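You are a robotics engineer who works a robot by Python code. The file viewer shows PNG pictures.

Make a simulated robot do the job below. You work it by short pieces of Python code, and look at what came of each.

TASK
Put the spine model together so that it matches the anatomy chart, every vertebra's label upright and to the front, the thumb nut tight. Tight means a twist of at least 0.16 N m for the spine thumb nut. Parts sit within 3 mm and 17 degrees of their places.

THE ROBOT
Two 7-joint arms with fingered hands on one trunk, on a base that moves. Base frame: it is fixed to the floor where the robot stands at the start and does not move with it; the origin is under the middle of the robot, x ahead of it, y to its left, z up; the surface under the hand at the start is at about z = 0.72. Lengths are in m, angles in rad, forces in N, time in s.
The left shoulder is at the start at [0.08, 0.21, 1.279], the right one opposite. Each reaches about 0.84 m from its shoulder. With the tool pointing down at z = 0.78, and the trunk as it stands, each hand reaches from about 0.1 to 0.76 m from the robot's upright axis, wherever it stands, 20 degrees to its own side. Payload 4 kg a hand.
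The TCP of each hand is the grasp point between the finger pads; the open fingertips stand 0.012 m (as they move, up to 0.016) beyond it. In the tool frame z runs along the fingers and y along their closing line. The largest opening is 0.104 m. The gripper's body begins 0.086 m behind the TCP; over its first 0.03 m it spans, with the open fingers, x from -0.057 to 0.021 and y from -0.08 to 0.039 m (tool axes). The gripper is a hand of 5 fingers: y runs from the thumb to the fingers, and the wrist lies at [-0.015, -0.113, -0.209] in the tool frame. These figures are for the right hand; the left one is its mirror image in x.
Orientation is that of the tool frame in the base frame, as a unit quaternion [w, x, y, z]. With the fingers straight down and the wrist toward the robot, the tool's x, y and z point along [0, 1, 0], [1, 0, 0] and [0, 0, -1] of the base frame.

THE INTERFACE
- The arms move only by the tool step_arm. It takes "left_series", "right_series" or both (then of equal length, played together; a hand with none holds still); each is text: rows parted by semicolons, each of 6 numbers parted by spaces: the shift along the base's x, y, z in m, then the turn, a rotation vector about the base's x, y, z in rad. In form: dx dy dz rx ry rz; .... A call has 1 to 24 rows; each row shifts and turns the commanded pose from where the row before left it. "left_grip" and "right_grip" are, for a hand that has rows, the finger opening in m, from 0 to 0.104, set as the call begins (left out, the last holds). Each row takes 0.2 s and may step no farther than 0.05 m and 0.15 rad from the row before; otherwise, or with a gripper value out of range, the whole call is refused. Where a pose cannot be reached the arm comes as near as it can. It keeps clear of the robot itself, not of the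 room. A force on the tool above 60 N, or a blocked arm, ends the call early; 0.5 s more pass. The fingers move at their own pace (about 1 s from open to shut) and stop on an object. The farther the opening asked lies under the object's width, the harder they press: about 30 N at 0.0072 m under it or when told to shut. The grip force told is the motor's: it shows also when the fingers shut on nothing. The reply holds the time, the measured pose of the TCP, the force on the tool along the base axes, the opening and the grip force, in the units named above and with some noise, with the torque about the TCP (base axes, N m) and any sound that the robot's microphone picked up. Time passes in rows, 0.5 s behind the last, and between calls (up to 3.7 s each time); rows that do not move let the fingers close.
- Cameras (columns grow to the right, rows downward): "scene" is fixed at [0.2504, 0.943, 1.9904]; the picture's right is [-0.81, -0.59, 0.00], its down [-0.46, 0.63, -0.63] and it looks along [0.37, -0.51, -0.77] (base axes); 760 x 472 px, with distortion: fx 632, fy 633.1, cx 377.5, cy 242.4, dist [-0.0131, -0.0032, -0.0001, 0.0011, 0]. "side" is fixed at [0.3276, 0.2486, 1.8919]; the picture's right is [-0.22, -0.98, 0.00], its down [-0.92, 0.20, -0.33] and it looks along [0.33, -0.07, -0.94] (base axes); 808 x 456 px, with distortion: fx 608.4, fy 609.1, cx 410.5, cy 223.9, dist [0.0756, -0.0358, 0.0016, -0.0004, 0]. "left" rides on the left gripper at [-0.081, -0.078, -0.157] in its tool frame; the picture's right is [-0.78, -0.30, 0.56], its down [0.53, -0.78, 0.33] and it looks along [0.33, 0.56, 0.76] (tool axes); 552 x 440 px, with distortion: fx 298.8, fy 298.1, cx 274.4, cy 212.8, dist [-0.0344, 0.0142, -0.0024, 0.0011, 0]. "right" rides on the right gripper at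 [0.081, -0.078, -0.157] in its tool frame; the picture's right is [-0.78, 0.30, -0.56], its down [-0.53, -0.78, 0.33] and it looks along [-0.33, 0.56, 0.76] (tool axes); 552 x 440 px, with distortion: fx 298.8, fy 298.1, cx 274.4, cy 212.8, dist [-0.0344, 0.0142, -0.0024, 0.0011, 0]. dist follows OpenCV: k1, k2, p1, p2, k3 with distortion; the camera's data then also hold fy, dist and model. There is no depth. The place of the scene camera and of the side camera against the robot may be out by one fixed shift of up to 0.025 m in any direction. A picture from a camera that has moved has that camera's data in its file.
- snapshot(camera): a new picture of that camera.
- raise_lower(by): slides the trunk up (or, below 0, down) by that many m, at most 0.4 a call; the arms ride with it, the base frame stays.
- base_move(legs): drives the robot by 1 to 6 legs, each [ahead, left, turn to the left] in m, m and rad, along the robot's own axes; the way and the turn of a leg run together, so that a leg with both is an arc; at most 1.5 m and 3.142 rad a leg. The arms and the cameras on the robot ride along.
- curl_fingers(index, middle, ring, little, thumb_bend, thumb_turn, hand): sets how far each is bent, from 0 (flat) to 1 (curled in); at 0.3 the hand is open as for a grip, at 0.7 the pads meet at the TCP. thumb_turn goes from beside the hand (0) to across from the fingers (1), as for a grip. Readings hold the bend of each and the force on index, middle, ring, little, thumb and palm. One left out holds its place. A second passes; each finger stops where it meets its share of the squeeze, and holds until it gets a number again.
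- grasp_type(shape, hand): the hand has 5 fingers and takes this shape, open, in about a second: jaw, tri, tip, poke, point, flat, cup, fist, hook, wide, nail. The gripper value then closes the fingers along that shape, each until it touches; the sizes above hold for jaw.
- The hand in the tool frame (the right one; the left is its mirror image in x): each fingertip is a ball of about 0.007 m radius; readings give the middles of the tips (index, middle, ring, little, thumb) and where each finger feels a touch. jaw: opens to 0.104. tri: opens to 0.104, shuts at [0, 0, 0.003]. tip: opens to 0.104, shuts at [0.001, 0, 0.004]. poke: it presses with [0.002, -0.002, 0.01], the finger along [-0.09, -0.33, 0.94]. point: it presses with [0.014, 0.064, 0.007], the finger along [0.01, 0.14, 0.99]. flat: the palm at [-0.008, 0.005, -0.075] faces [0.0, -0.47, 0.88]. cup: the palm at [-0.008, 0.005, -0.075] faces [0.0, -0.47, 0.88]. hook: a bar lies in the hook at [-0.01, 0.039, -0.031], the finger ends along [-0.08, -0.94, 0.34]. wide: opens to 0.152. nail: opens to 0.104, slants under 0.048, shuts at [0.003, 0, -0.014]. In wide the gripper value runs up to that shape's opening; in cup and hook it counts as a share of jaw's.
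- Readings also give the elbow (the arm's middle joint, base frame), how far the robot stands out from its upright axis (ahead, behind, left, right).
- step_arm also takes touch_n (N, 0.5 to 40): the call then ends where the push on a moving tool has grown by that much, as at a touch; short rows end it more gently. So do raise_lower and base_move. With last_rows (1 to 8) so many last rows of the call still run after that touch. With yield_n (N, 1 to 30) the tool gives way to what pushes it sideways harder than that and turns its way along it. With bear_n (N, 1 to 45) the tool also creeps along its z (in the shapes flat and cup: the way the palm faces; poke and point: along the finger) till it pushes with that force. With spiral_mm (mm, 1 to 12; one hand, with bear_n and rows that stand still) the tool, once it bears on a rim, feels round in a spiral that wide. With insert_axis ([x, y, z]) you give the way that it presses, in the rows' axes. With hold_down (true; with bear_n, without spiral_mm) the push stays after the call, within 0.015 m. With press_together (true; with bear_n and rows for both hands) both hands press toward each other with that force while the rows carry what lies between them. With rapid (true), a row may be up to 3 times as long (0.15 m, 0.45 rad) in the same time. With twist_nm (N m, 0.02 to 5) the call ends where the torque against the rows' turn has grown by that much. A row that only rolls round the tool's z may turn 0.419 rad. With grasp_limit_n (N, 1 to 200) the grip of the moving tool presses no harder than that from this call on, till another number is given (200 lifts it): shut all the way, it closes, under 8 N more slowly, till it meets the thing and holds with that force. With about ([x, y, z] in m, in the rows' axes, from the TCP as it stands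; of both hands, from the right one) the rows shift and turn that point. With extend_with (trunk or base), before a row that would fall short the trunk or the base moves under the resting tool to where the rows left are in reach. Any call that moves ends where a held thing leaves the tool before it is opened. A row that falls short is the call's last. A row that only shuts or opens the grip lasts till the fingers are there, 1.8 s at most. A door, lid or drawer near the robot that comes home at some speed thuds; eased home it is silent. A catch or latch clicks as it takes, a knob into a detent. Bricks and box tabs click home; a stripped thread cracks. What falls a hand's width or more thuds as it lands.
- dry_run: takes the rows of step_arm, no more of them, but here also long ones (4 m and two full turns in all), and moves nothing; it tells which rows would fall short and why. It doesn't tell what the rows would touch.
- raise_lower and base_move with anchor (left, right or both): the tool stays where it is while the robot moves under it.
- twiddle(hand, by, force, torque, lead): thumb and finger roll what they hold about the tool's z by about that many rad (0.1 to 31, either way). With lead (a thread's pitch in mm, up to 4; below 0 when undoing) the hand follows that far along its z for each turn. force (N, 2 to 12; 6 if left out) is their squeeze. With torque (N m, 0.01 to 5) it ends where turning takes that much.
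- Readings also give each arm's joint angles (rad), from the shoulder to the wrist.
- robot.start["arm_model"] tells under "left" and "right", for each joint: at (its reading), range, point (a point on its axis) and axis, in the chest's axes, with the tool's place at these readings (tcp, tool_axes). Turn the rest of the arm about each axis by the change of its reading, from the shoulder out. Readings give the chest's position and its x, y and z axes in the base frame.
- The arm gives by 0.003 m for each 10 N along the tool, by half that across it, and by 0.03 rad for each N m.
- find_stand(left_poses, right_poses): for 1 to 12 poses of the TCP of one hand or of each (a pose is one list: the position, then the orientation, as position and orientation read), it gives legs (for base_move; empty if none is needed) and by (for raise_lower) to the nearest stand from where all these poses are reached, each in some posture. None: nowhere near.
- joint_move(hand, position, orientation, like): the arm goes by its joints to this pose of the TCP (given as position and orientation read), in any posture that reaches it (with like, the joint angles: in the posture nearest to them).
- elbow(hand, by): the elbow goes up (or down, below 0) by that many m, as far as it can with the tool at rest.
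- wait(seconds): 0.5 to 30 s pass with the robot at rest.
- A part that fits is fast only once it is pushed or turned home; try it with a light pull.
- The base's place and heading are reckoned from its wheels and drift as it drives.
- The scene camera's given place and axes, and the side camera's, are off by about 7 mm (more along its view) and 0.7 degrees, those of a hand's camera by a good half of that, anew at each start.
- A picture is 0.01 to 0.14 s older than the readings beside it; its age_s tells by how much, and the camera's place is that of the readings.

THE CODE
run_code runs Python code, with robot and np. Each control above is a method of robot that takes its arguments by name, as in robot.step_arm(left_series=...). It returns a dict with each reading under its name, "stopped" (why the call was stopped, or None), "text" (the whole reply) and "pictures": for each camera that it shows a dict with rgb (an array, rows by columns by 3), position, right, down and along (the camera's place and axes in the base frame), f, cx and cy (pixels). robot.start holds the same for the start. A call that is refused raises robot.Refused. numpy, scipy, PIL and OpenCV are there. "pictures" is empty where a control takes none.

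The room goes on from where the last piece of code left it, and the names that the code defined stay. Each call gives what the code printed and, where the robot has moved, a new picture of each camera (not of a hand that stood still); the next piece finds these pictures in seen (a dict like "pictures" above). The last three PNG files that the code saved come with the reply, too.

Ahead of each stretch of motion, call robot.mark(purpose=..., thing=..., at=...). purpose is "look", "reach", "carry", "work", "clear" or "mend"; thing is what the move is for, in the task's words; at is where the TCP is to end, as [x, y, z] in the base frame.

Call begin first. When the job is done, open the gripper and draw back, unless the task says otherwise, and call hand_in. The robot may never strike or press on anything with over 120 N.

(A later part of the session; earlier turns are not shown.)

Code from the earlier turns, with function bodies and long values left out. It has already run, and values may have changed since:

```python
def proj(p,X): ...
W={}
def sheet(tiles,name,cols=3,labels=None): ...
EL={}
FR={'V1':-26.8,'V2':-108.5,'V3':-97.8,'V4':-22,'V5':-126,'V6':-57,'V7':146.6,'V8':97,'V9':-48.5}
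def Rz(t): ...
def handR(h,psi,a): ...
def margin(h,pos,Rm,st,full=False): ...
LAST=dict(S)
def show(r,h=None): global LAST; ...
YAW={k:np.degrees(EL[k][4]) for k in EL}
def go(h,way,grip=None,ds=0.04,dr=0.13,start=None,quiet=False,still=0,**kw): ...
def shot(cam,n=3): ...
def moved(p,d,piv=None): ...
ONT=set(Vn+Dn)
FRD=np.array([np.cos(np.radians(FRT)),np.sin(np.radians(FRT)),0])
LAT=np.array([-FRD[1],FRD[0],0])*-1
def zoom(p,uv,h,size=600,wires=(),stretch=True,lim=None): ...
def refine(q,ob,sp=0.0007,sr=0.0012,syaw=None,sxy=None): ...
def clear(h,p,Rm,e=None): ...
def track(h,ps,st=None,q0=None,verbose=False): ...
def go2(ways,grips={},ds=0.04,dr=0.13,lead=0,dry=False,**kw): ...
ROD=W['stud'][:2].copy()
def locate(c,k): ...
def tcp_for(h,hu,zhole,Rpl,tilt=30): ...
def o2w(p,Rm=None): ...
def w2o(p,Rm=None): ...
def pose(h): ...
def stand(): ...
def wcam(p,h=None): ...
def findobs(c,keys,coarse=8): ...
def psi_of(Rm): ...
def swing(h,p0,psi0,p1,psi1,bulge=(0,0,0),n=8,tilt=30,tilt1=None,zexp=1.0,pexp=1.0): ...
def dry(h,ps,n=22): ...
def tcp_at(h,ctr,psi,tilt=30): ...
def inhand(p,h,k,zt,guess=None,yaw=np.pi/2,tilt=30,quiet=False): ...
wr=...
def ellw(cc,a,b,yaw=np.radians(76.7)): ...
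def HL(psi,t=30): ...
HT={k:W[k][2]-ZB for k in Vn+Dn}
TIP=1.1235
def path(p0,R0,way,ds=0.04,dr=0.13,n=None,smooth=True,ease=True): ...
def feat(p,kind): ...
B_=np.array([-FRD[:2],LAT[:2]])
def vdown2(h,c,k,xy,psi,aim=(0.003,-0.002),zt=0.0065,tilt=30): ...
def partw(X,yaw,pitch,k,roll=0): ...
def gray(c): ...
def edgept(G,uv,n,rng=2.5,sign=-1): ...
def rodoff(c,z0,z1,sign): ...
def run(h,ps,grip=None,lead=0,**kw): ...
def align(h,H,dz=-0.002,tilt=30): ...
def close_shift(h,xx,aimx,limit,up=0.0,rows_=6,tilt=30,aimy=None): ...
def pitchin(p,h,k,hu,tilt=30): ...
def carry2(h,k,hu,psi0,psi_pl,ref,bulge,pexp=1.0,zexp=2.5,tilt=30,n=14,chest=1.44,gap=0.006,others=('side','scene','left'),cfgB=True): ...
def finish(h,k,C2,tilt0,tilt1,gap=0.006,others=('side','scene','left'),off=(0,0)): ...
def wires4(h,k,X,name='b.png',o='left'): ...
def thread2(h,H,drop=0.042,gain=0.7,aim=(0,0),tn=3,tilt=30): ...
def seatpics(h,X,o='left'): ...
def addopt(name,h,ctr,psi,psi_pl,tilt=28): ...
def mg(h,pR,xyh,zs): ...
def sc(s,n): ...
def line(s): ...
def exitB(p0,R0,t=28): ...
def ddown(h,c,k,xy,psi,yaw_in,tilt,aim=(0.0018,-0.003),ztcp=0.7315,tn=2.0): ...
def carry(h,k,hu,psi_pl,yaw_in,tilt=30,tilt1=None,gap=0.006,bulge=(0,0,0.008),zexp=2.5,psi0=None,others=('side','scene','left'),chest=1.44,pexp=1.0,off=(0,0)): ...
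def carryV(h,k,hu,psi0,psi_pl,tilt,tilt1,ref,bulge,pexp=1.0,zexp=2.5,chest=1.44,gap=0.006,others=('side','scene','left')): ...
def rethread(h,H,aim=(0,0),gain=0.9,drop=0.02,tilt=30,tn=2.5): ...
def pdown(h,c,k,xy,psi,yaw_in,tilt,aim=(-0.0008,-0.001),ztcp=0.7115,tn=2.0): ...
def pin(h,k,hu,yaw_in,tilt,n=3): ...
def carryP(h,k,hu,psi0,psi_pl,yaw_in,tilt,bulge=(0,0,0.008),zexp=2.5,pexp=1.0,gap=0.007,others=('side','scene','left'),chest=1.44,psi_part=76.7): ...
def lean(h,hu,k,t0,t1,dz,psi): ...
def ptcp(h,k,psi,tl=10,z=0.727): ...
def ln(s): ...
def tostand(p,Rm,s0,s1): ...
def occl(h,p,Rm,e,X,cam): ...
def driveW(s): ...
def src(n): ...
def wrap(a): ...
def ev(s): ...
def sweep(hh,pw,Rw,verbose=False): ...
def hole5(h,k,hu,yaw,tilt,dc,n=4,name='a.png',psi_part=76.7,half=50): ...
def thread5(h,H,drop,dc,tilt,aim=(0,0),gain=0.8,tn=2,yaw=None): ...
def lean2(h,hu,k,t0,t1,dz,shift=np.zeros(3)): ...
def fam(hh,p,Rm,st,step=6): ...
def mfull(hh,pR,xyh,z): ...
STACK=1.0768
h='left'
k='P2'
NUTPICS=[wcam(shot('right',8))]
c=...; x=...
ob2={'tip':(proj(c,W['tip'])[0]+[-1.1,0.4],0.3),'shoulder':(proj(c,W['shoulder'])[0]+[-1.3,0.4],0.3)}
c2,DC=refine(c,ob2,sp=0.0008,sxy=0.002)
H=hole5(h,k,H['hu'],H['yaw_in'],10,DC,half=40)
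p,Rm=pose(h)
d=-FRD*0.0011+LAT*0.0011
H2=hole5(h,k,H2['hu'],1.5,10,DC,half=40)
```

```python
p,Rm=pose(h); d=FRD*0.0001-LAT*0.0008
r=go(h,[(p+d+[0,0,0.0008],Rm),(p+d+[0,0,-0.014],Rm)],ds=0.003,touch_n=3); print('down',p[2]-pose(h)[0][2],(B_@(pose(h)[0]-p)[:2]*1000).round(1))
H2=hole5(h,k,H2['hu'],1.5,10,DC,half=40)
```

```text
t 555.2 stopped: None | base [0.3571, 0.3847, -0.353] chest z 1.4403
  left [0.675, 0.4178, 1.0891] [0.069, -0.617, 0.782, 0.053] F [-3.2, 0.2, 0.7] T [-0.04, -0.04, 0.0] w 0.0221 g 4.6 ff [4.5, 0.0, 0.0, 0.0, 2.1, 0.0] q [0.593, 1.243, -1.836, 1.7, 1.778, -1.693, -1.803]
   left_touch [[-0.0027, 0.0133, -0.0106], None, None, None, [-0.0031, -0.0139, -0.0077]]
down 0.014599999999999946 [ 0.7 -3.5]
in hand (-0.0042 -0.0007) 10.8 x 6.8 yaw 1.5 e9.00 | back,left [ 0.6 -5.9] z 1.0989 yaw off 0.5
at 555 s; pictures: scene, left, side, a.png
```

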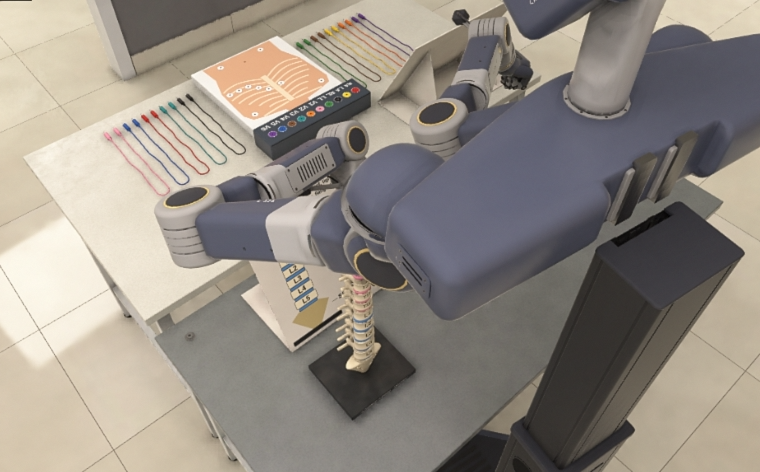

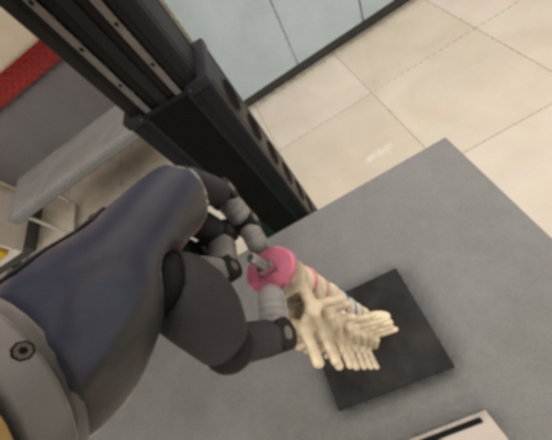

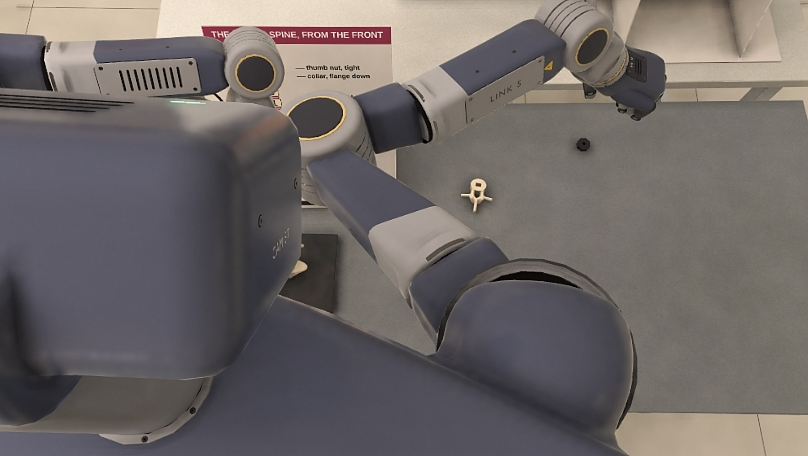

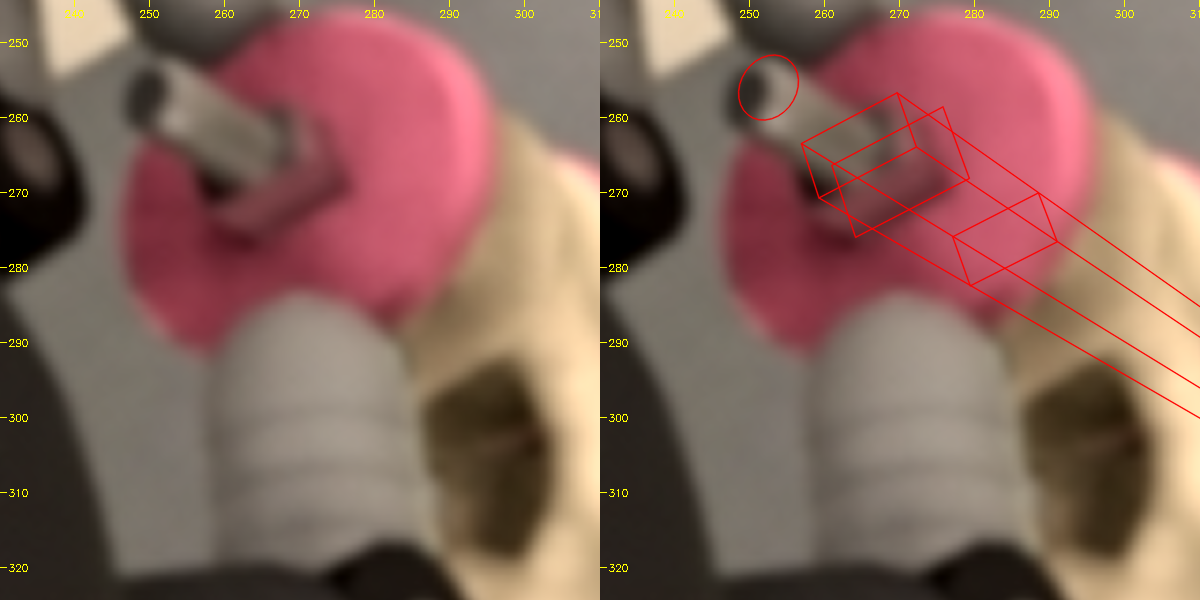

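```python
p,Rm=pose(h); d=FRD*0.0006+LAT*0.0003
r=go(h,[(p+d+[0,0,-0.003],Rm),(p+d+[0,0,-0.0185],Rm)],ds=0.003,touch_n=3.5); print('down',p[2]-pose(h)[0][2],'top',pose(h)[0][2]+0.0098,'expected',STACK+HT[k])
p_=shot(h,3); sheet([zoom(p_,(275,270),60)],'a.png',1)
```

```text
t 557.1 stopped: stopped in row 7 (left hand): the force on the tool changed by as much as was asked; the commanded pose now lies on the row's line, as far along as the tool got | base [0.3572, 0.3847, -0.353] chest z 1.4397
  left [0.6746, 0.419, 1.0768] [0.069, -0.618, 0.782, 0.052] F [-0.6, -0.3, 1.1] T [0.0, -0.04, 0.02] w 0.0221 g 3.8 ff [4.4, 0.0, 0.0, 0.0, 3.9, 0.1] q [0.592, 1.218, -1.855, 1.681, 1.751, -1.677, -1.815]
   left_touch [[-0.0033, 0.0127, -0.0098], None, None, None, [-0.003, -0.0141, -0.0086]]
down 0.012299999999999978 top 1.0865999999999998 expected 1.0835125599155435
at 557 s; pictures: scene, left, side, a.png
```

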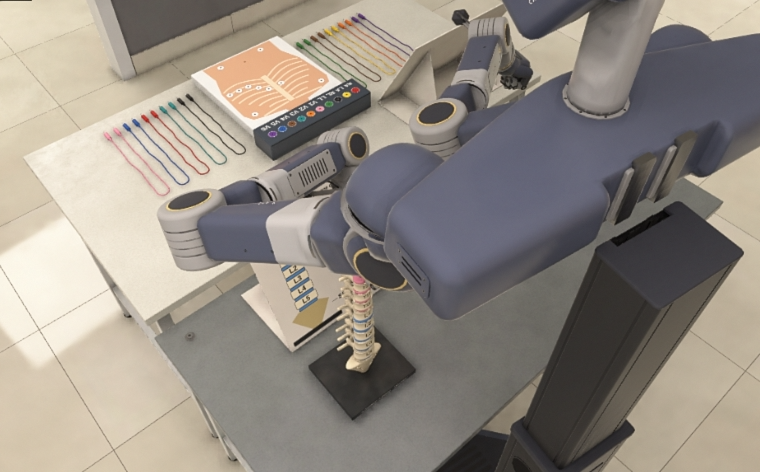

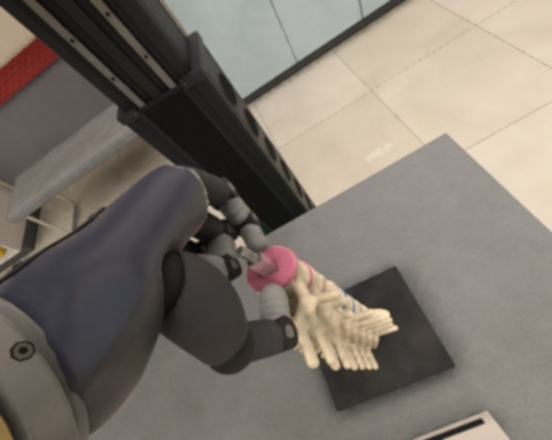

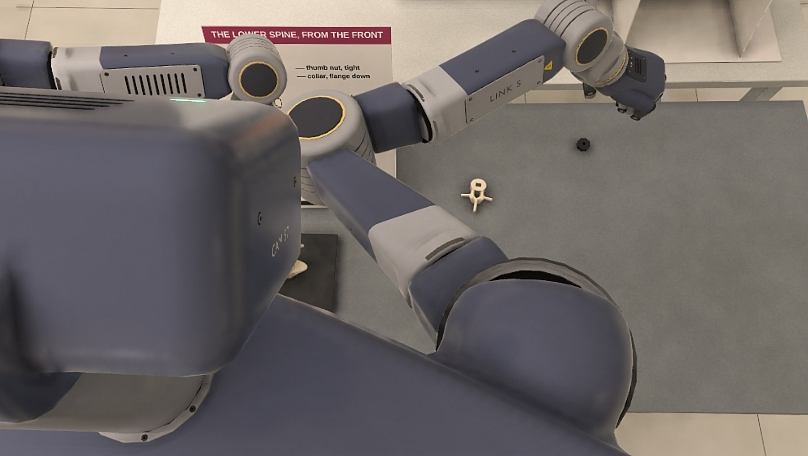

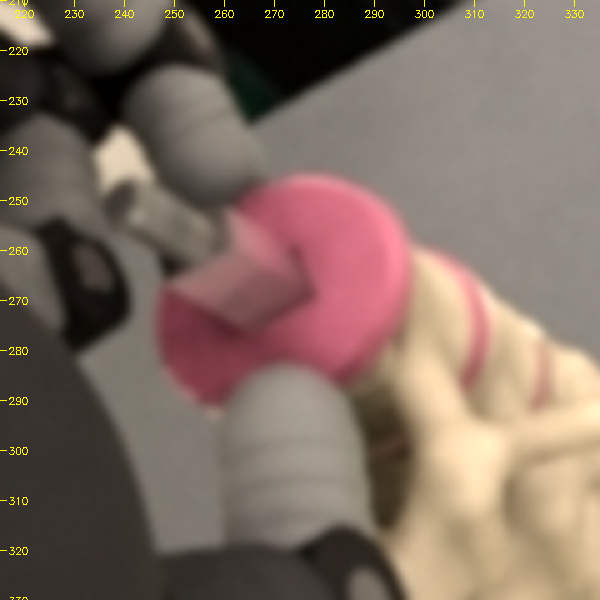

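```python
STACK=1.0835
st=stand(); p0,R0=pose('left'); psl=psi_of(R0)-360; print(psl)
exL=[(p0+[0,0,0.015],R0),(p0+[0,0,0.04]-LAT*0.004,R0),(p0+[0,0,0.066]-LAT*0.004-FRD*0.004,R0)]
PLk=np.array([1.03,0.62,st[3]-0.36]); PSC=-20
swl=swing('left',exL[-1][0],psl,PLk,PSC,n=10,tilt=10,tilt1=5,bulge=(0,0.05,0.035),zexp=0.5)
ps=path(p0,R0,exL+swl); print(len(ps),track('left',ps[1:],verbose=True)); print(dry('left',ps))
TL=16; psi9=-112.0; pg,Rg=tcp_at('right',W['V4'],psi9,TL); print(pg,FR['V4'],YAW['V4'])
for z in (1.2,1.25,1.28,1.31): print(z,margin('right',pg-[0,0,0.008],Rg,(*st[:3],z),True))
ZC=1.25; hov=pg+[0,0,0.034+st[3]-ZC]
pr,Rr=pose('right'); psr=path(pr,Rr,[(hov,Rg)]); print(track('right',psr[1:],verbose=True))
print(clear('right',pg-[0,0,0.008],Rg),[clear('left',PLk+[0,0,z],HL(PSC,5)).round(3) for z in (0,-0.1,-0.19)])
```

```text
-194.19748428949006
[0.675 0.415 1.088] [ 0.57  1.28 -1.86  1.67  1.81 -1.66 -1.82] [0.79 0.63 1.36] [0.007 0.223 0.368]
[0.676 0.413 1.112] [ 0.56  1.37 -1.86  1.71  1.91 -1.64 -1.81] [0.79 0.63 1.39] [0.021 0.24  0.392]
[0.677 0.415 1.137] [ 0.58  1.42 -1.81  1.74  1.96 -1.67 -1.77] [0.79 0.64 1.4 ] [0.031 0.257 0.417]
[0.677 0.421 1.147] [ 0.65  1.44 -1.79  1.77  2.   -1.64 -1.7 ] [0.79 0.66 1.4 ] [0.038 0.263 0.428]
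[0.677 0.428 1.151] [ 0.73  1.44 -1.79  1.79  2.02 -1.6  -1.64] [0.78 0.68 1.41] [0.041 0.264 0.431]
[0.679 0.434 1.154] [ 0.81  1.45 -1.79  1.81  2.04 -1.57 -1.59] [0.77 0.7  1.41] [0.041 0.265 0.434]
[0.683 0.438 1.156] [ 0.88  1.45 -1.78  1.83  2.05 -1.53 -1.53] [0.76 0.72 1.41] [0.04  0.266 0.437]
[0.689 0.442 1.158] [ 0.95  1.46 -1.78  1.83  2.06 -1.49 -1.48] [0.75 0.73 1.41] [0.038 0.267 0.439]
[0.697 0.446 1.16 ] [ 1.01  1.46 -1.77  1.83  2.07 -1.45 -1.43] [0.73 0.75 1.41] [0.036 0.267 0.44 ]
[0.707 0.449 1.161] [ 1.07  1.46 -1.77  1.83  2.08 -1.41 -1.39] [0.72 0.76 1.41] [0.036 0.262 0.441]
[0.72  0.451 1.161] [ 1.12  1.46 -1.77  1.82  2.08 -1.37 -1.34] [0.71 0.77 1.41] [0.039 0.255 0.441]
[0.734 0.455 1.161] [ 1.17  1.46 -1.76  1.8   2.09 -1.33 -1.29] [0.7  0.78 1.41] [0.046 0.246 0.441]
[0.75  0.458 1.16 ] [ 1.21  1.46 -1.76  1.78  2.09 -1.29 -1.24] [0.69 0.79 1.41] [0.058 0.234 0.441]
[0.768 0.462 1.159] [ 1.24  1.46 -1.76  1.76  2.08 -1.24 -1.19] [0.68 0.8  1.41] [0.075 0.218 0.44 ]
[0.786 0.467 1.158] [ 1.27  1.46 -1.76  1.73  2.07 -1.2  -1.13] [0.68 0.8  1.41] [0.094 0.202 0.438]
[0.806 0.474 1.155] [ 1.3   1.45 -1.76  1.7   2.06 -1.15 -1.08] [0.67 0.8  1.41] [0.117 0.185 0.436]
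[0.827 0.481 1.152] [ 1.32  1.45 -1.76  1.66  2.05 -1.1  -1.02] [0.66 0.81 1.41] [0.141 0.168 0.433]
[0.849 0.49  1.149] [ 1.33  1.44 -1.76  1.63  2.03 -1.05 -0.95] [0.66 0.81 1.41] [0.167 0.152 0.429]
[0.871 0.499 1.145] [ 1.34  1.44 -1.76  1.59  2.   -1.   -0.88] [0.66 0.81 1.4 ] [0.194 0.129 0.425]
[0.893 0.511 1.14 ] [ 1.35  1.43 -1.76  1.55  1.97 -0.95 -0.81] [0.66 0.81 1.4 ] [0.222 0.108 0.421]
[0.915 0.523 1.135] [ 1.35  1.42 -1.76  1.5   1.94 -0.9  -0.72] [0.66 0.81 1.4 ] [0.245 0.091 0.415]
[0.937 0.537 1.129] [ 1.35  1.41 -1.77  1.46  1.89 -0.85 -0.64] [0.65 0.81 1.39] [0.253 0.082 0.409]
[0.958 0.552 1.122] [ 1.35  1.4  -1.77  1.41  1.84 -0.81 -0.54] [0.66 0.81 1.39] [0.261 0.084 0.402]
[0.978 0.569 1.114] [ 1.34  1.38 -1.77  1.36  1.78 -0.76 -0.44] [0.66 0.81 1.39] [0.269 0.095 0.394]
[0.997 0.586 1.103] [ 1.33  1.36 -1.78  1.31  1.71 -0.72 -0.32] [0.66 0.81 1.38] [0.279 0.114 0.384]
[1.015 0.604 1.091] [ 1.31  1.34 -1.78  1.25  1.63 -0.68 -0.2 ] [0.66 0.8  1.38] [0.29  0.137 0.371]
[1.026 0.615 1.083] [ 1.3   1.33 -1.79  1.21  1.58 -0.65 -0.13] [0.67 0.8  1.37] [0.297 0.153 0.363]
[1.03 0.62 1.08] [ 1.29  1.32 -1.79  1.19  1.56 -0.64 -0.09] [0.67 0.8  1.37] [0.301 0.16  0.36 ]
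29 ('margin 0.34 jump 0.12', array([ 1.29,  1.32, -1.79,  1.19,  1.56, -0.64, -0.09]), 'rod,chart,table', array([0.007, 0.082, 0.36 ]))
every row is in reach
[0.7832 0.002  0.7408] -22 67.9714028931428
1.2 (np.float64(0.504187540636631), array([-0.391 ,  0.4199,  0.1427,  1.1273, -0.7512, -1.5029,  1.9776]), array([0.4602, 0.1669, 0.918 ]))
1.25 (np.float64(0.6306845188719228), array([-0.3765,  0.4274,  0.1322,  0.9499, -0.7633, -1.3764,  2.0913]), array([0.4623, 0.1652, 0.9688]))
1.28 (np.float64(0.5690364992564935), array([ 0.1528,  0.5653, -0.9771,  0.819 , -0.1874, -1.4238,  2.4148]), array([0.4791, 0.072 , 1.0207]))
1.31 (np.float64(0.4106972871406539), array([ 0.1453,  0.6752, -1.3075,  0.6607,  0.0969, -1.3242,  2.5757]), array([0.5065, 0.0548, 1.0726]))
[ 0.728 -0.133  1.123] [-0.71  1.2   1.6   1.52 -1.52 -0.93  0.83] [0.61 0.28 1.33] [0.198 0.3   0.403]
[ 0.735 -0.117  1.104] [-0.76  1.17  1.63  1.5  -1.54 -0.91  0.93] [0.6  0.29 1.32] [0.188 0.277 0.384]
[ 0.745 -0.092  1.075] [-0.83  1.12  1.67  1.46 -1.57 -0.88  1.09] [0.59 0.3  1.31] [0.176 0.242 0.355]
[ 0.755 -0.068  1.047] [-0.89  1.07  1.71  1.39 -1.61 -0.87  1.26] [0.58 0.31 1.3 ] [0.167 0.209 0.326]
[ 0.765 -0.043  1.018] [-0.94  1.02  1.73  1.31 -1.67 -0.86  1.44] [0.56 0.32 1.29] [0.162 0.173 0.298]
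[ 0.775 -0.019  0.989] [-0.97  0.98  1.74  1.21 -1.73 -0.87  1.63] [0.55 0.32 1.28] [0.15  0.139 0.269]
[ 0.781 -0.004  0.972] [-0.98  0.95  1.73  1.13 -1.77 -0.88  1.75] [0.55 0.32 1.27] [0.144 0.119 0.251]
[0.783 0.002 0.965] [-0.98  0.94  1.73  1.1  -1.78 -0.88  1.8 ] [0.55 0.32 1.27] [0.142 0.111 0.244]
('margin 0.83 jump 0.19', array([-0.98,  0.94,  1.73,  1.1 , -1.78, -0.88,  1.8 ]), 'rod,chart,table', array([0.142, 0.111, 0.244]))
[0.2246 0.0367 0.0124] [array([0.301, 0.16 , 0.36 ]), array([0.277, 0.149, 0.26 ]), array([0.276, 0.124, 0.17 ])]
at 557 s; pictures: scene, side
```

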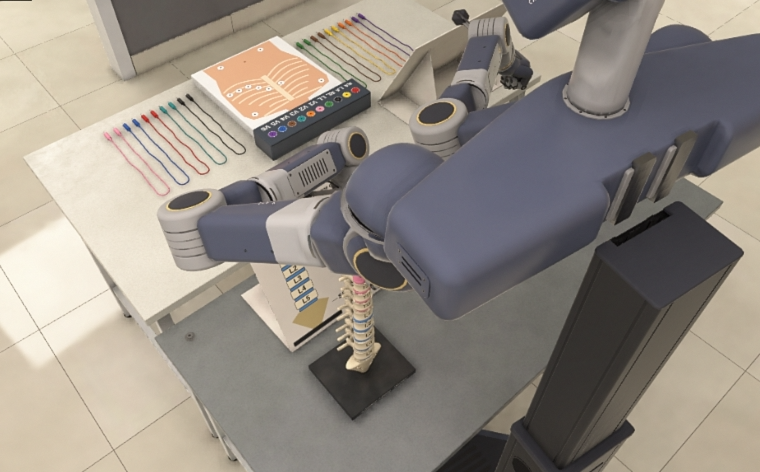

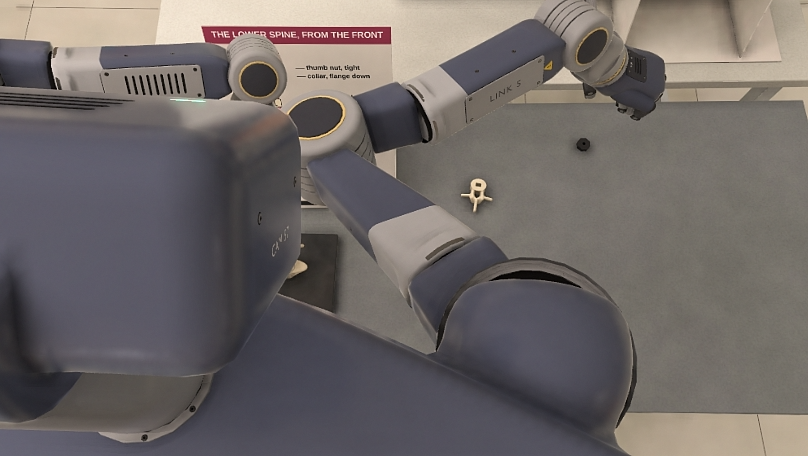

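```python
PSC=-35
robot.mark(purpose='clear',thing='pink disc',at=[float(v) for v in w2o(exL[-1][0])])
r=run('left',path(p0,R0,exL,ds=0.018,ease=False),grip=0.036,lead=2)
p_=shot('left',4); c=moved(wcam(p_),DC)
sheet([zoom(c,proj(c,[*ROD,1.09])[0],40),zoom(c,proj(c,[*ROD,1.09])[0],40,wires=wr+[ellw([*ROD,STACK],EL['P2'][2],EL['P2'][3])])],'b.png',2)
if not r['stopped']:
    h='right'; k='V4'; psi=psi9
    robot.mark(purpose='reach',thing='vertebra T9',at=[float(v) for v in w2o(pg)])
    swl=swing('left',pose('left')[0],psl,PLk,PSC,n=10,tilt=10,tilt1=0,bulge=(0,0.05,0.035),zexp=0.5)
    r=go2({'left':swl,'right':[(hov,Rg)]},grips={'right':0.048},dr=0.14)
if not r['stopped']:
    r=robot.raise_lower(by=float(ZC-LAST['chest position'][2])); show(r,h)
    p_=shot(h,4); c=wcam(p_); ob=findobs(c,ONT,6); c,d=refine(c,ob); print(d,list(ob))
    x,x2=locate(c,k)
    sheet([zoom(c,proj(c,W[k])[0],60,wires=[ellw([x2[0],x2[1],W[k][2]],EL[k][2],EL[k][3],x2[4])])],'a.png',1)
```

```text
t 560.3 stopped: None | base [0.3572, 0.3847, -0.353] chest z 1.4378
  left [0.6787, 0.4148, 1.1436] [0.069, -0.617, 0.782, 0.053] F [-0.2, -0.6, -0.1] T [0.04, 0.06, -0.01] w 0.0353 g 0.0 ff [0.0, 0.1, 0.0, 0.1, 0.0, 0.1] q [0.578, 1.393, -1.759, 1.758, 1.944, -1.728, -1.749]
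t 566.3 stopped: None | base [0.3572, 0.3847, -0.353] chest z 1.4388
  left [1.0257, 0.628, 1.0808] [-0.001, 0.885, 0.466, -0.003] F [0.3, 0.3, -0.5] T [-0.04, 0.03, -0.03] w 0.0353 g 0.0 ff [0.1, 0.1, 0.0, 0.1, 0.0, 0.0] q [1.297, 1.314, -1.751, 1.168, 1.703, -0.717, -0.499]
  right [0.7879, 0.0081, 0.9642] [0.026, 0.974, -0.18, 0.136] F [0.5, 0.5, 0.1] T [0.0, 0.02, -0.03] w 0.048 g 0.0 ff [0.0, 0.1, 0.0, 0.1, 0.0, 0.0] q [-1.014, 0.901, 1.686, 1.129, -1.709, -0.916, 1.78]
t 569.2 stopped: None | base [0.3572, 0.3847, -0.353] chest z 1.2516
  right [0.7881, 0.0079, 0.7767] [0.026, 0.974, -0.179, 0.137] F [-0.5, -0.4, -0.5] T [0.0, -0.03, -0.02] w 0.048 g 0.0 ff [0.0, 0.1, 0.0, 0.0, 0.0, 0.1] q [-1.011, 0.899, 1.682, 1.127, -1.705, -0.918, 1.778]
[ 0.0014  0.0004 -0.0004  0.0003 -0.0007  0.0001] ['V4']
V4 hole (0.7848 0.0044) 11.3 x 7.5 yaw 69.3 | ell (0.7849 0.0043) 32.5 x 27.5 yaw 69.0 map [0.7849 0.0045 0.7373]
at 569 s; pictures: scene, right, left, side, b.png, a.png
```

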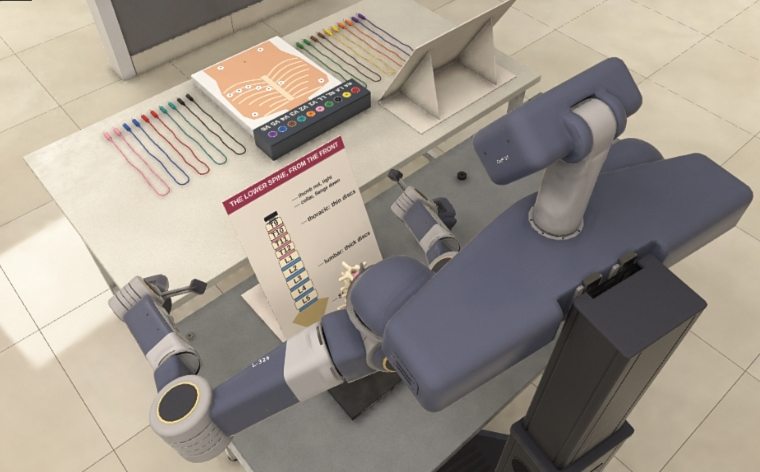

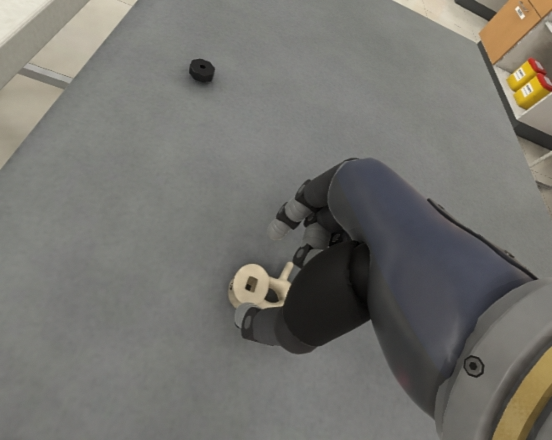

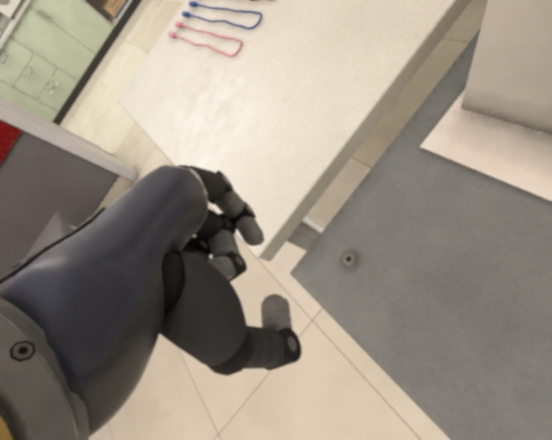

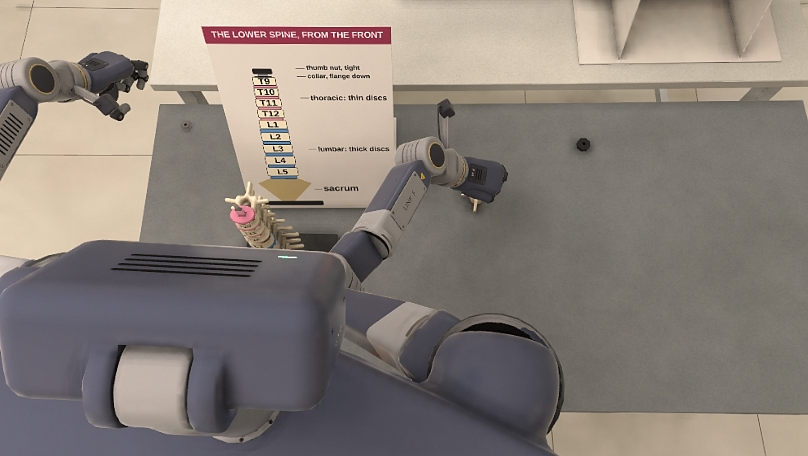

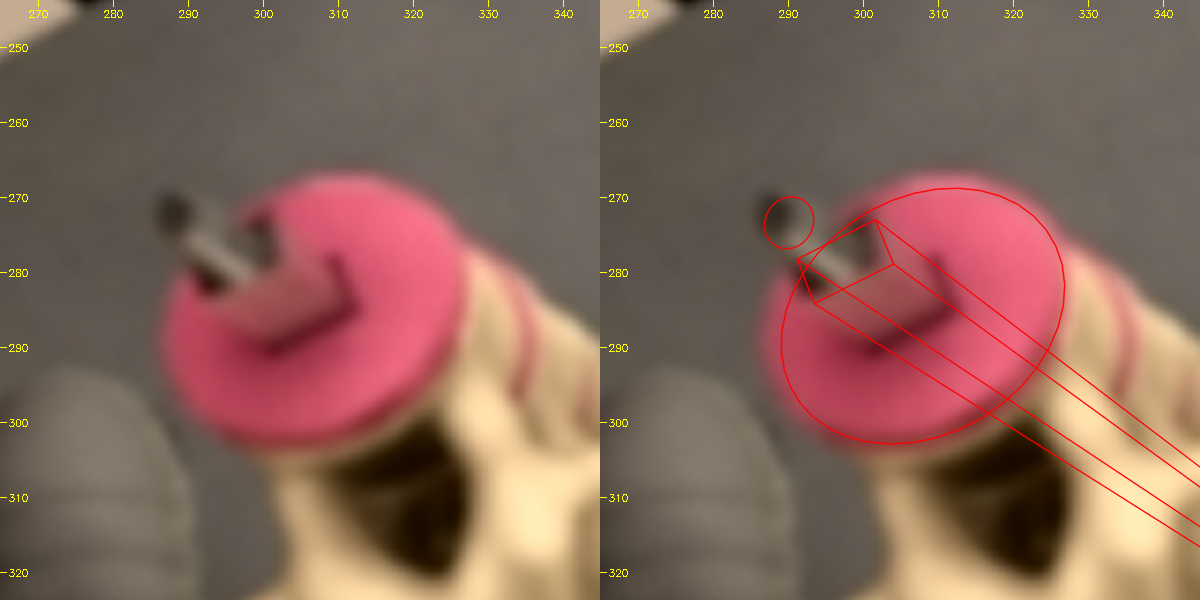

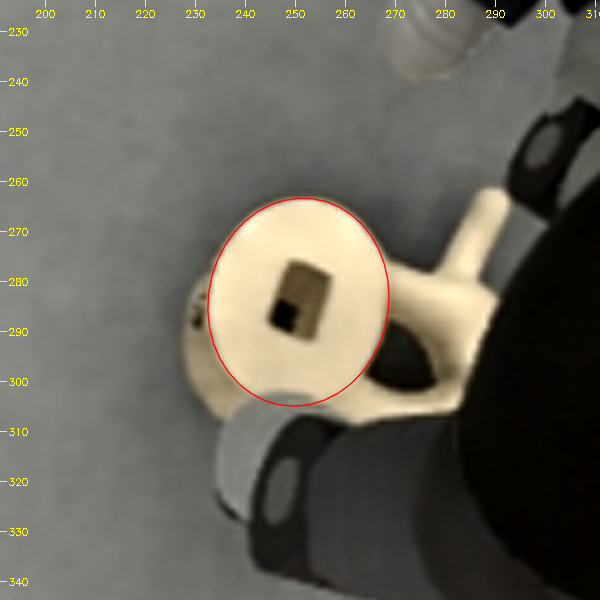

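```python
NUTPICS.append(c)
psi=-111.2
r,p_,xx,zt=vdown2(h,c,k,(x[:2]+x2[:2])/2,psi,aim=(0.0015,-0.0013),zt=0.0028,tilt=TL)
ref=pitchin(p_,h,k,np.r_[xx[:2],zt],TL); print(zt,ref,r[h+'_fingertips'])
sheet([zoom(p_,(270,270),60)],'a.png',1)
```

```text
t 571.5 stopped: None | base [0.3572, 0.3847, -0.353] chest z 1.2516
  right [0.7872, 0.0071, 0.7343] [0.027, 0.975, -0.176, 0.136] F [0.3, 0.1, 0.0] T [-0.02, 0.0, 0.01] w 0.048 g 0.1 ff [0.0, 0.0, 0.0, 0.0, 0.1, 0.0] q [-0.956, 0.817, 1.646, 0.986, -1.712, -0.89, 1.897]
target [0.7814 0.0035 0.7349] at [0.7823 0.0022 0.7343]
in hand: hole (0.0001 -0.0018) 11.4 x 7.7 yaw 89.8 | ell (-0.0000 -0.0016) 32.6 x 27.5 yaw 88.4 (32.5 x 27.7)
0.0029573404272390524 [ 0.2  0.2  0.2  0.   0.   0.1 -0.2  0.1  0.5  0.1  0.4] [[-0.0008, 0.0313, 0.0041], [-0.0089, -0.0048, -0.0465], [-0.0245, -0.007, -0.0549], [-0.036, -0.0081, -0.0615], [0.0005, -0.0322, 0.0032]]
at 571 s; pictures: scene, right, side, a.png
```

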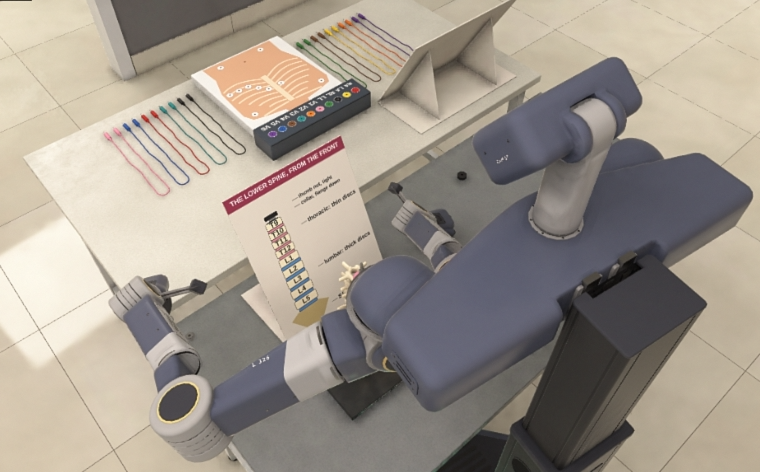

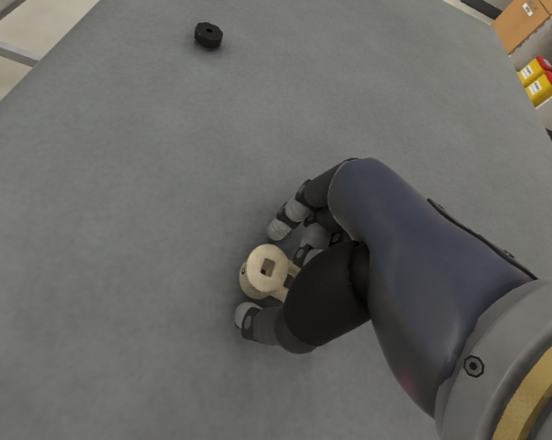

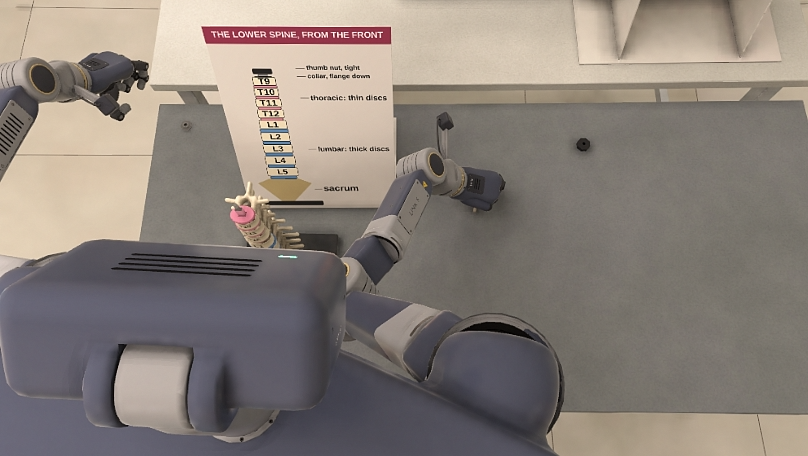

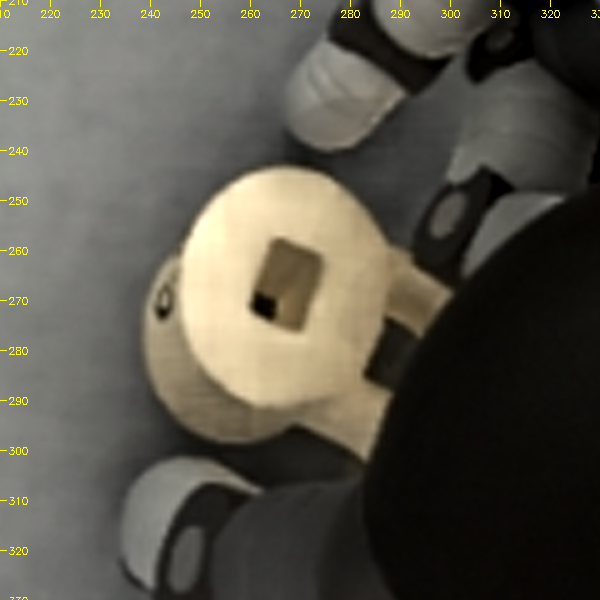

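```python
r=close_shift(h,xx,0.0010,7,up=0.0006,rows_=7,tilt=TL)
zt=W[k][2]-pose(h)[0][2]; p_=shot(h,2); xa,xb=inhand(p_,h,k,zt,tilt=TL); x0=(xa+xb)/2; print(zt,pitchin(p_,h,k,np.r_[x0[:2],zt],TL))
robot.mark(purpose='carry',thing='vertebra T9',at=[float(v) for v in w2o([ROD[0],ROD[1],1.10])])
r=robot.raise_lower(by=0.02); show(r,h)
p2=shot(h,3); xa,xb=inhand(p2,h,k,zt,tilt=TL); xx=(xa+xb)/2; hu=np.r_[xx[:2],zt]; print(pitchin(p2,h,k,hu,TL))
sheet([zoom(p_,(265,270),45),zoom(p2,(265,270),45)],'a.png',2)
st=stand(); st2=(*st[:3],1.44); pa,Ra=pose(h); pa2=pa+[0,0,1.44-st[3]]
pb=tcp_for(h,hu,TIP+0.012+HT[k],handR(h,76.7,14),14)-FRD*0.028-LAT*0.005
print([clear(h,pa+[0,0,z],Ra,o2w(LAST['right_elbow'])+[0,0,z]).round(3) for z in (0,0.08,0.17)])
for b,pe,ze in [((0,0,0.01),1.0,2.5),((-0.02,-0.02,0.01),0.9,2.5),((0.0,-0.03,0.02),0.8,3)]:
    ps=path(pa2,Ra,swing(h,pa2,psi,pb,76.7,n=14,zexp=ze,bulge=b,tilt=TL,tilt1=14,pexp=pe),0.046,0.145); print(b,len(ps),track(h,ps[1:-3],st=st2), track(h,ps[1:],st=st2,verbose=pe==1)[:2])
    print(dry(h,[(p-[0,0,1.44-st[3]],Rm) for p,Rm in ps]))
```

```text
t 573.6 stopped: None | base [0.3572, 0.3847, -0.353] chest z 1.2516
  right [0.7852, 0.0073, 0.7332] [0.027, 0.975, -0.176, 0.136] F [-0.6, 0.3, 0.3] T [0.03, -0.03, -0.02] w 0.0273 g 7.1 ff [6.9, 0.0, 0.1, 0.0, 6.8, 0.0] q [-0.963, 0.815, 1.648, 0.991, -1.71, -0.89, 1.895]
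   right_touch [[-0.0004, 0.0152, 0.0042], None, None, None, [0.0009, -0.0187, 0.0028]]
in hand: hole (-0.0013 -0.0017) 11.2 x 7.6 yaw 88.3 | ell (-0.0015 -0.0015) 32.0 x 27.5 yaw 87.4 (32.5 x 27.7)
0.004057340427239153 [0.5 0.3 0.2 0.4 0.4 0.5 0.4 0.5 0.3 0.4 0.8]
t 574.5 stopped: None | base [0.3571, 0.3847, -0.353] chest z 1.2717
  right [0.7869, 0.0096, 0.7529] [0.027, 0.975, -0.176, 0.136] F [-0.5, 0.8, -0.4] T [-0.01, -0.04, -0.01] w 0.0268 g 7.1 ff [6.9, 0.0, 0.1, 0.0, 6.8, 0.0] q [-0.963, 0.826, 1.669, 0.993, -1.731, -0.88, 1.897]
   right_touch [[-0.0001, 0.0158, 0.0039], None, None, None, [0.001, -0.0186, 0.0035]]
in hand: hole (-0.0014 -0.0018) 11.3 x 7.6 yaw 87.3 | ell (-0.0016 -0.0016) 32.0 x 27.3 yaw 88.1 (32.5 x 27.7)
[0.5 0.3 0.4 0.4 0.3 0.5 0.4 0.3 0.4 0.4 0.7]
[array([0.124, 0.045, 0.032]), array([0.124, 0.075, 0.112]), array([0.143, 0.096, 0.202])]
[0.787 0.008 0.929] [-0.95  0.85  1.67  0.99 -1.75 -0.86  1.86] [0.53 0.3  1.24] [0.14  0.092 0.208]
[0.798 0.017 0.945] [-1.    0.87  1.68  1.05 -1.71 -0.82  1.73] [0.53 0.31 1.25] [0.137 0.087 0.225]
[0.815 0.031 0.969] [-1.05  0.91  1.69  1.14 -1.62 -0.77  1.51] [0.53 0.33 1.26] [0.136 0.085 0.249]
[0.83  0.047 0.992] [-1.09  0.94  1.68  1.22 -1.52 -0.74  1.29] [0.53 0.34 1.27] [0.137 0.084 0.272]
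[0.844 0.065 1.013] [-1.12  0.97  1.67  1.28 -1.41 -0.72  1.06] [0.52 0.35 1.27] [0.139 0.074 0.293]
[0.856 0.085 1.033] [-1.15  1.    1.66  1.33 -1.29 -0.71  0.84] [0.52 0.36 1.28] [0.142 0.067 0.312]
[0.866 0.107 1.05 ] [-1.18  1.03  1.64  1.37 -1.17 -0.72  0.62] [0.52 0.36 1.29] [0.146 0.065 0.33 ]
[0.874 0.131 1.066] [-1.2   1.06  1.62  1.4  -1.05 -0.75  0.41] [0.52 0.37 1.29] [0.15  0.049 0.346]
[0.879 0.155 1.081] [-1.22  1.08  1.61  1.43 -0.95 -0.79  0.21] [0.51 0.37 1.3 ] [0.154 0.028 0.361]
[0.881 0.18  1.094] [-1.24  1.1   1.59  1.46 -0.86 -0.85  0.04] [0.51 0.38 1.3 ] [0.158 0.024 0.374]
[0.881 0.205 1.106] [-1.26  1.12  1.57  1.47 -0.78 -0.91 -0.12] [0.51 0.38 1.31] [0.163 0.034 0.386]
[0.879 0.229 1.116] [-1.27  1.13  1.56  1.49 -0.72 -0.98 -0.27] [0.51 0.39 1.31] [0.166 0.045 0.396]
[0.873 0.254 1.125] [-1.29  1.15  1.55  1.5  -0.67 -1.05 -0.4 ] [0.51 0.39 1.32] [0.17  0.058 0.405]
[0.866 0.277 1.132] [-1.3   1.16  1.53  1.51 -0.62 -1.13 -0.52] [0.5  0.39 1.32] [0.173 0.072 0.412]
[0.855 0.3   1.139] [-1.31  1.17  1.52  1.51 -0.59 -1.21 -0.63] [0.5  0.4  1.32] [0.17  0.087 0.418]
[0.843 0.32  1.144] [-1.33  1.18  1.51  1.52 -0.56 -1.29 -0.74] [0.5  0.4  1.32] [0.153 0.104 0.424]
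[0.829 0.339 1.148] [-1.34  1.19  1.51  1.52 -0.54 -1.37 -0.84] [0.5  0.4  1.33] [0.137 0.122 0.428]
[0.813 0.356 1.151] [-1.36  1.19  1.5   1.52 -0.52 -1.45 -0.94] [0.49 0.41 1.33] [0.121 0.142 0.43 ]
[0.796 0.371 1.153] [-1.37  1.2   1.5   1.52 -0.51 -1.53 -1.04] [0.49 0.41 1.33] [0.106 0.163 0.432]
[0.778 0.383 1.154] [-1.38  1.2   1.49  1.51 -0.51 -1.61 -1.14] [0.49 0.41 1.33] [0.091 0.183 0.433]
[0.759 0.393 1.154] [-1.4   1.25  1.54  1.51 -0.57 -1.67 -1.28] [0.49 0.42 1.34] [0.078 0.199 0.433]
[0.74  0.4   1.153] [-1.41  1.3   1.59  1.5  -0.64 -1.72 -1.42] [0.48 0.42 1.36] [0.067 0.215 0.433]
[0.721 0.404 1.152] [-1.42  1.34  1.64  1.49 -0.72 -1.76 -1.56] [0.48 0.43 1.37] [0.058 0.232 0.432]
[0.71  0.406 1.151] [-1.42  1.39  1.69  1.49 -0.8  -1.77 -1.66] [0.48 0.43 1.39] [0.051 0.242 0.431]
[0.705 0.407 1.151] [-1.43  1.39  1.7   1.49 -0.81 -1.78 -1.68] [0.48 0.43 1.39] [0.048 0.247 0.431]
(0, 0, 0.01) 26 ('margin 0.29 jump 0.23', array([-1.41,  1.3 ,  1.59,  1.5 , -0.64, -1.72, -1.42]), 'rod,chart,table', array([0.067, 0.024, 0.208])) ('margin 0.22 jump 0.23', array([-1.43,  1.39,  1.7 ,  1.49, -0.81, -1.78, -1.68]))
every row is in reach
(-0.02, -0.02, 0.01) 26 ('margin 0.17 jump 0.25', array([-1.4 ,  1.1 ,  1.39,  1.54, -0.4 , -1.83, -1.27]), 'rod,chart,table', array([0.069, 0.036, 0.207])) ('margin 0.06 jump 0.25', array([-1.42,  1.1 ,  1.38,  1.49, -0.43, -1.95, -1.44]))
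every row is in reach
(0.0, -0.03, 0.02) 26 ('margin 0.20 jump 0.26', array([-1.38,  1.21,  1.49,  1.52, -0.53, -1.8 , -1.37]), 'rod,chart,table', array([0.078, 0.03 , 0.206])) ('margin 0.11 jump 0.26', array([-1.43,  1.2 ,  1.49,  1.49, -0.56, -1.9 , -1.53]))
every row is in reach
at 575 s; pictures: scene, right, left, side, a.png
```

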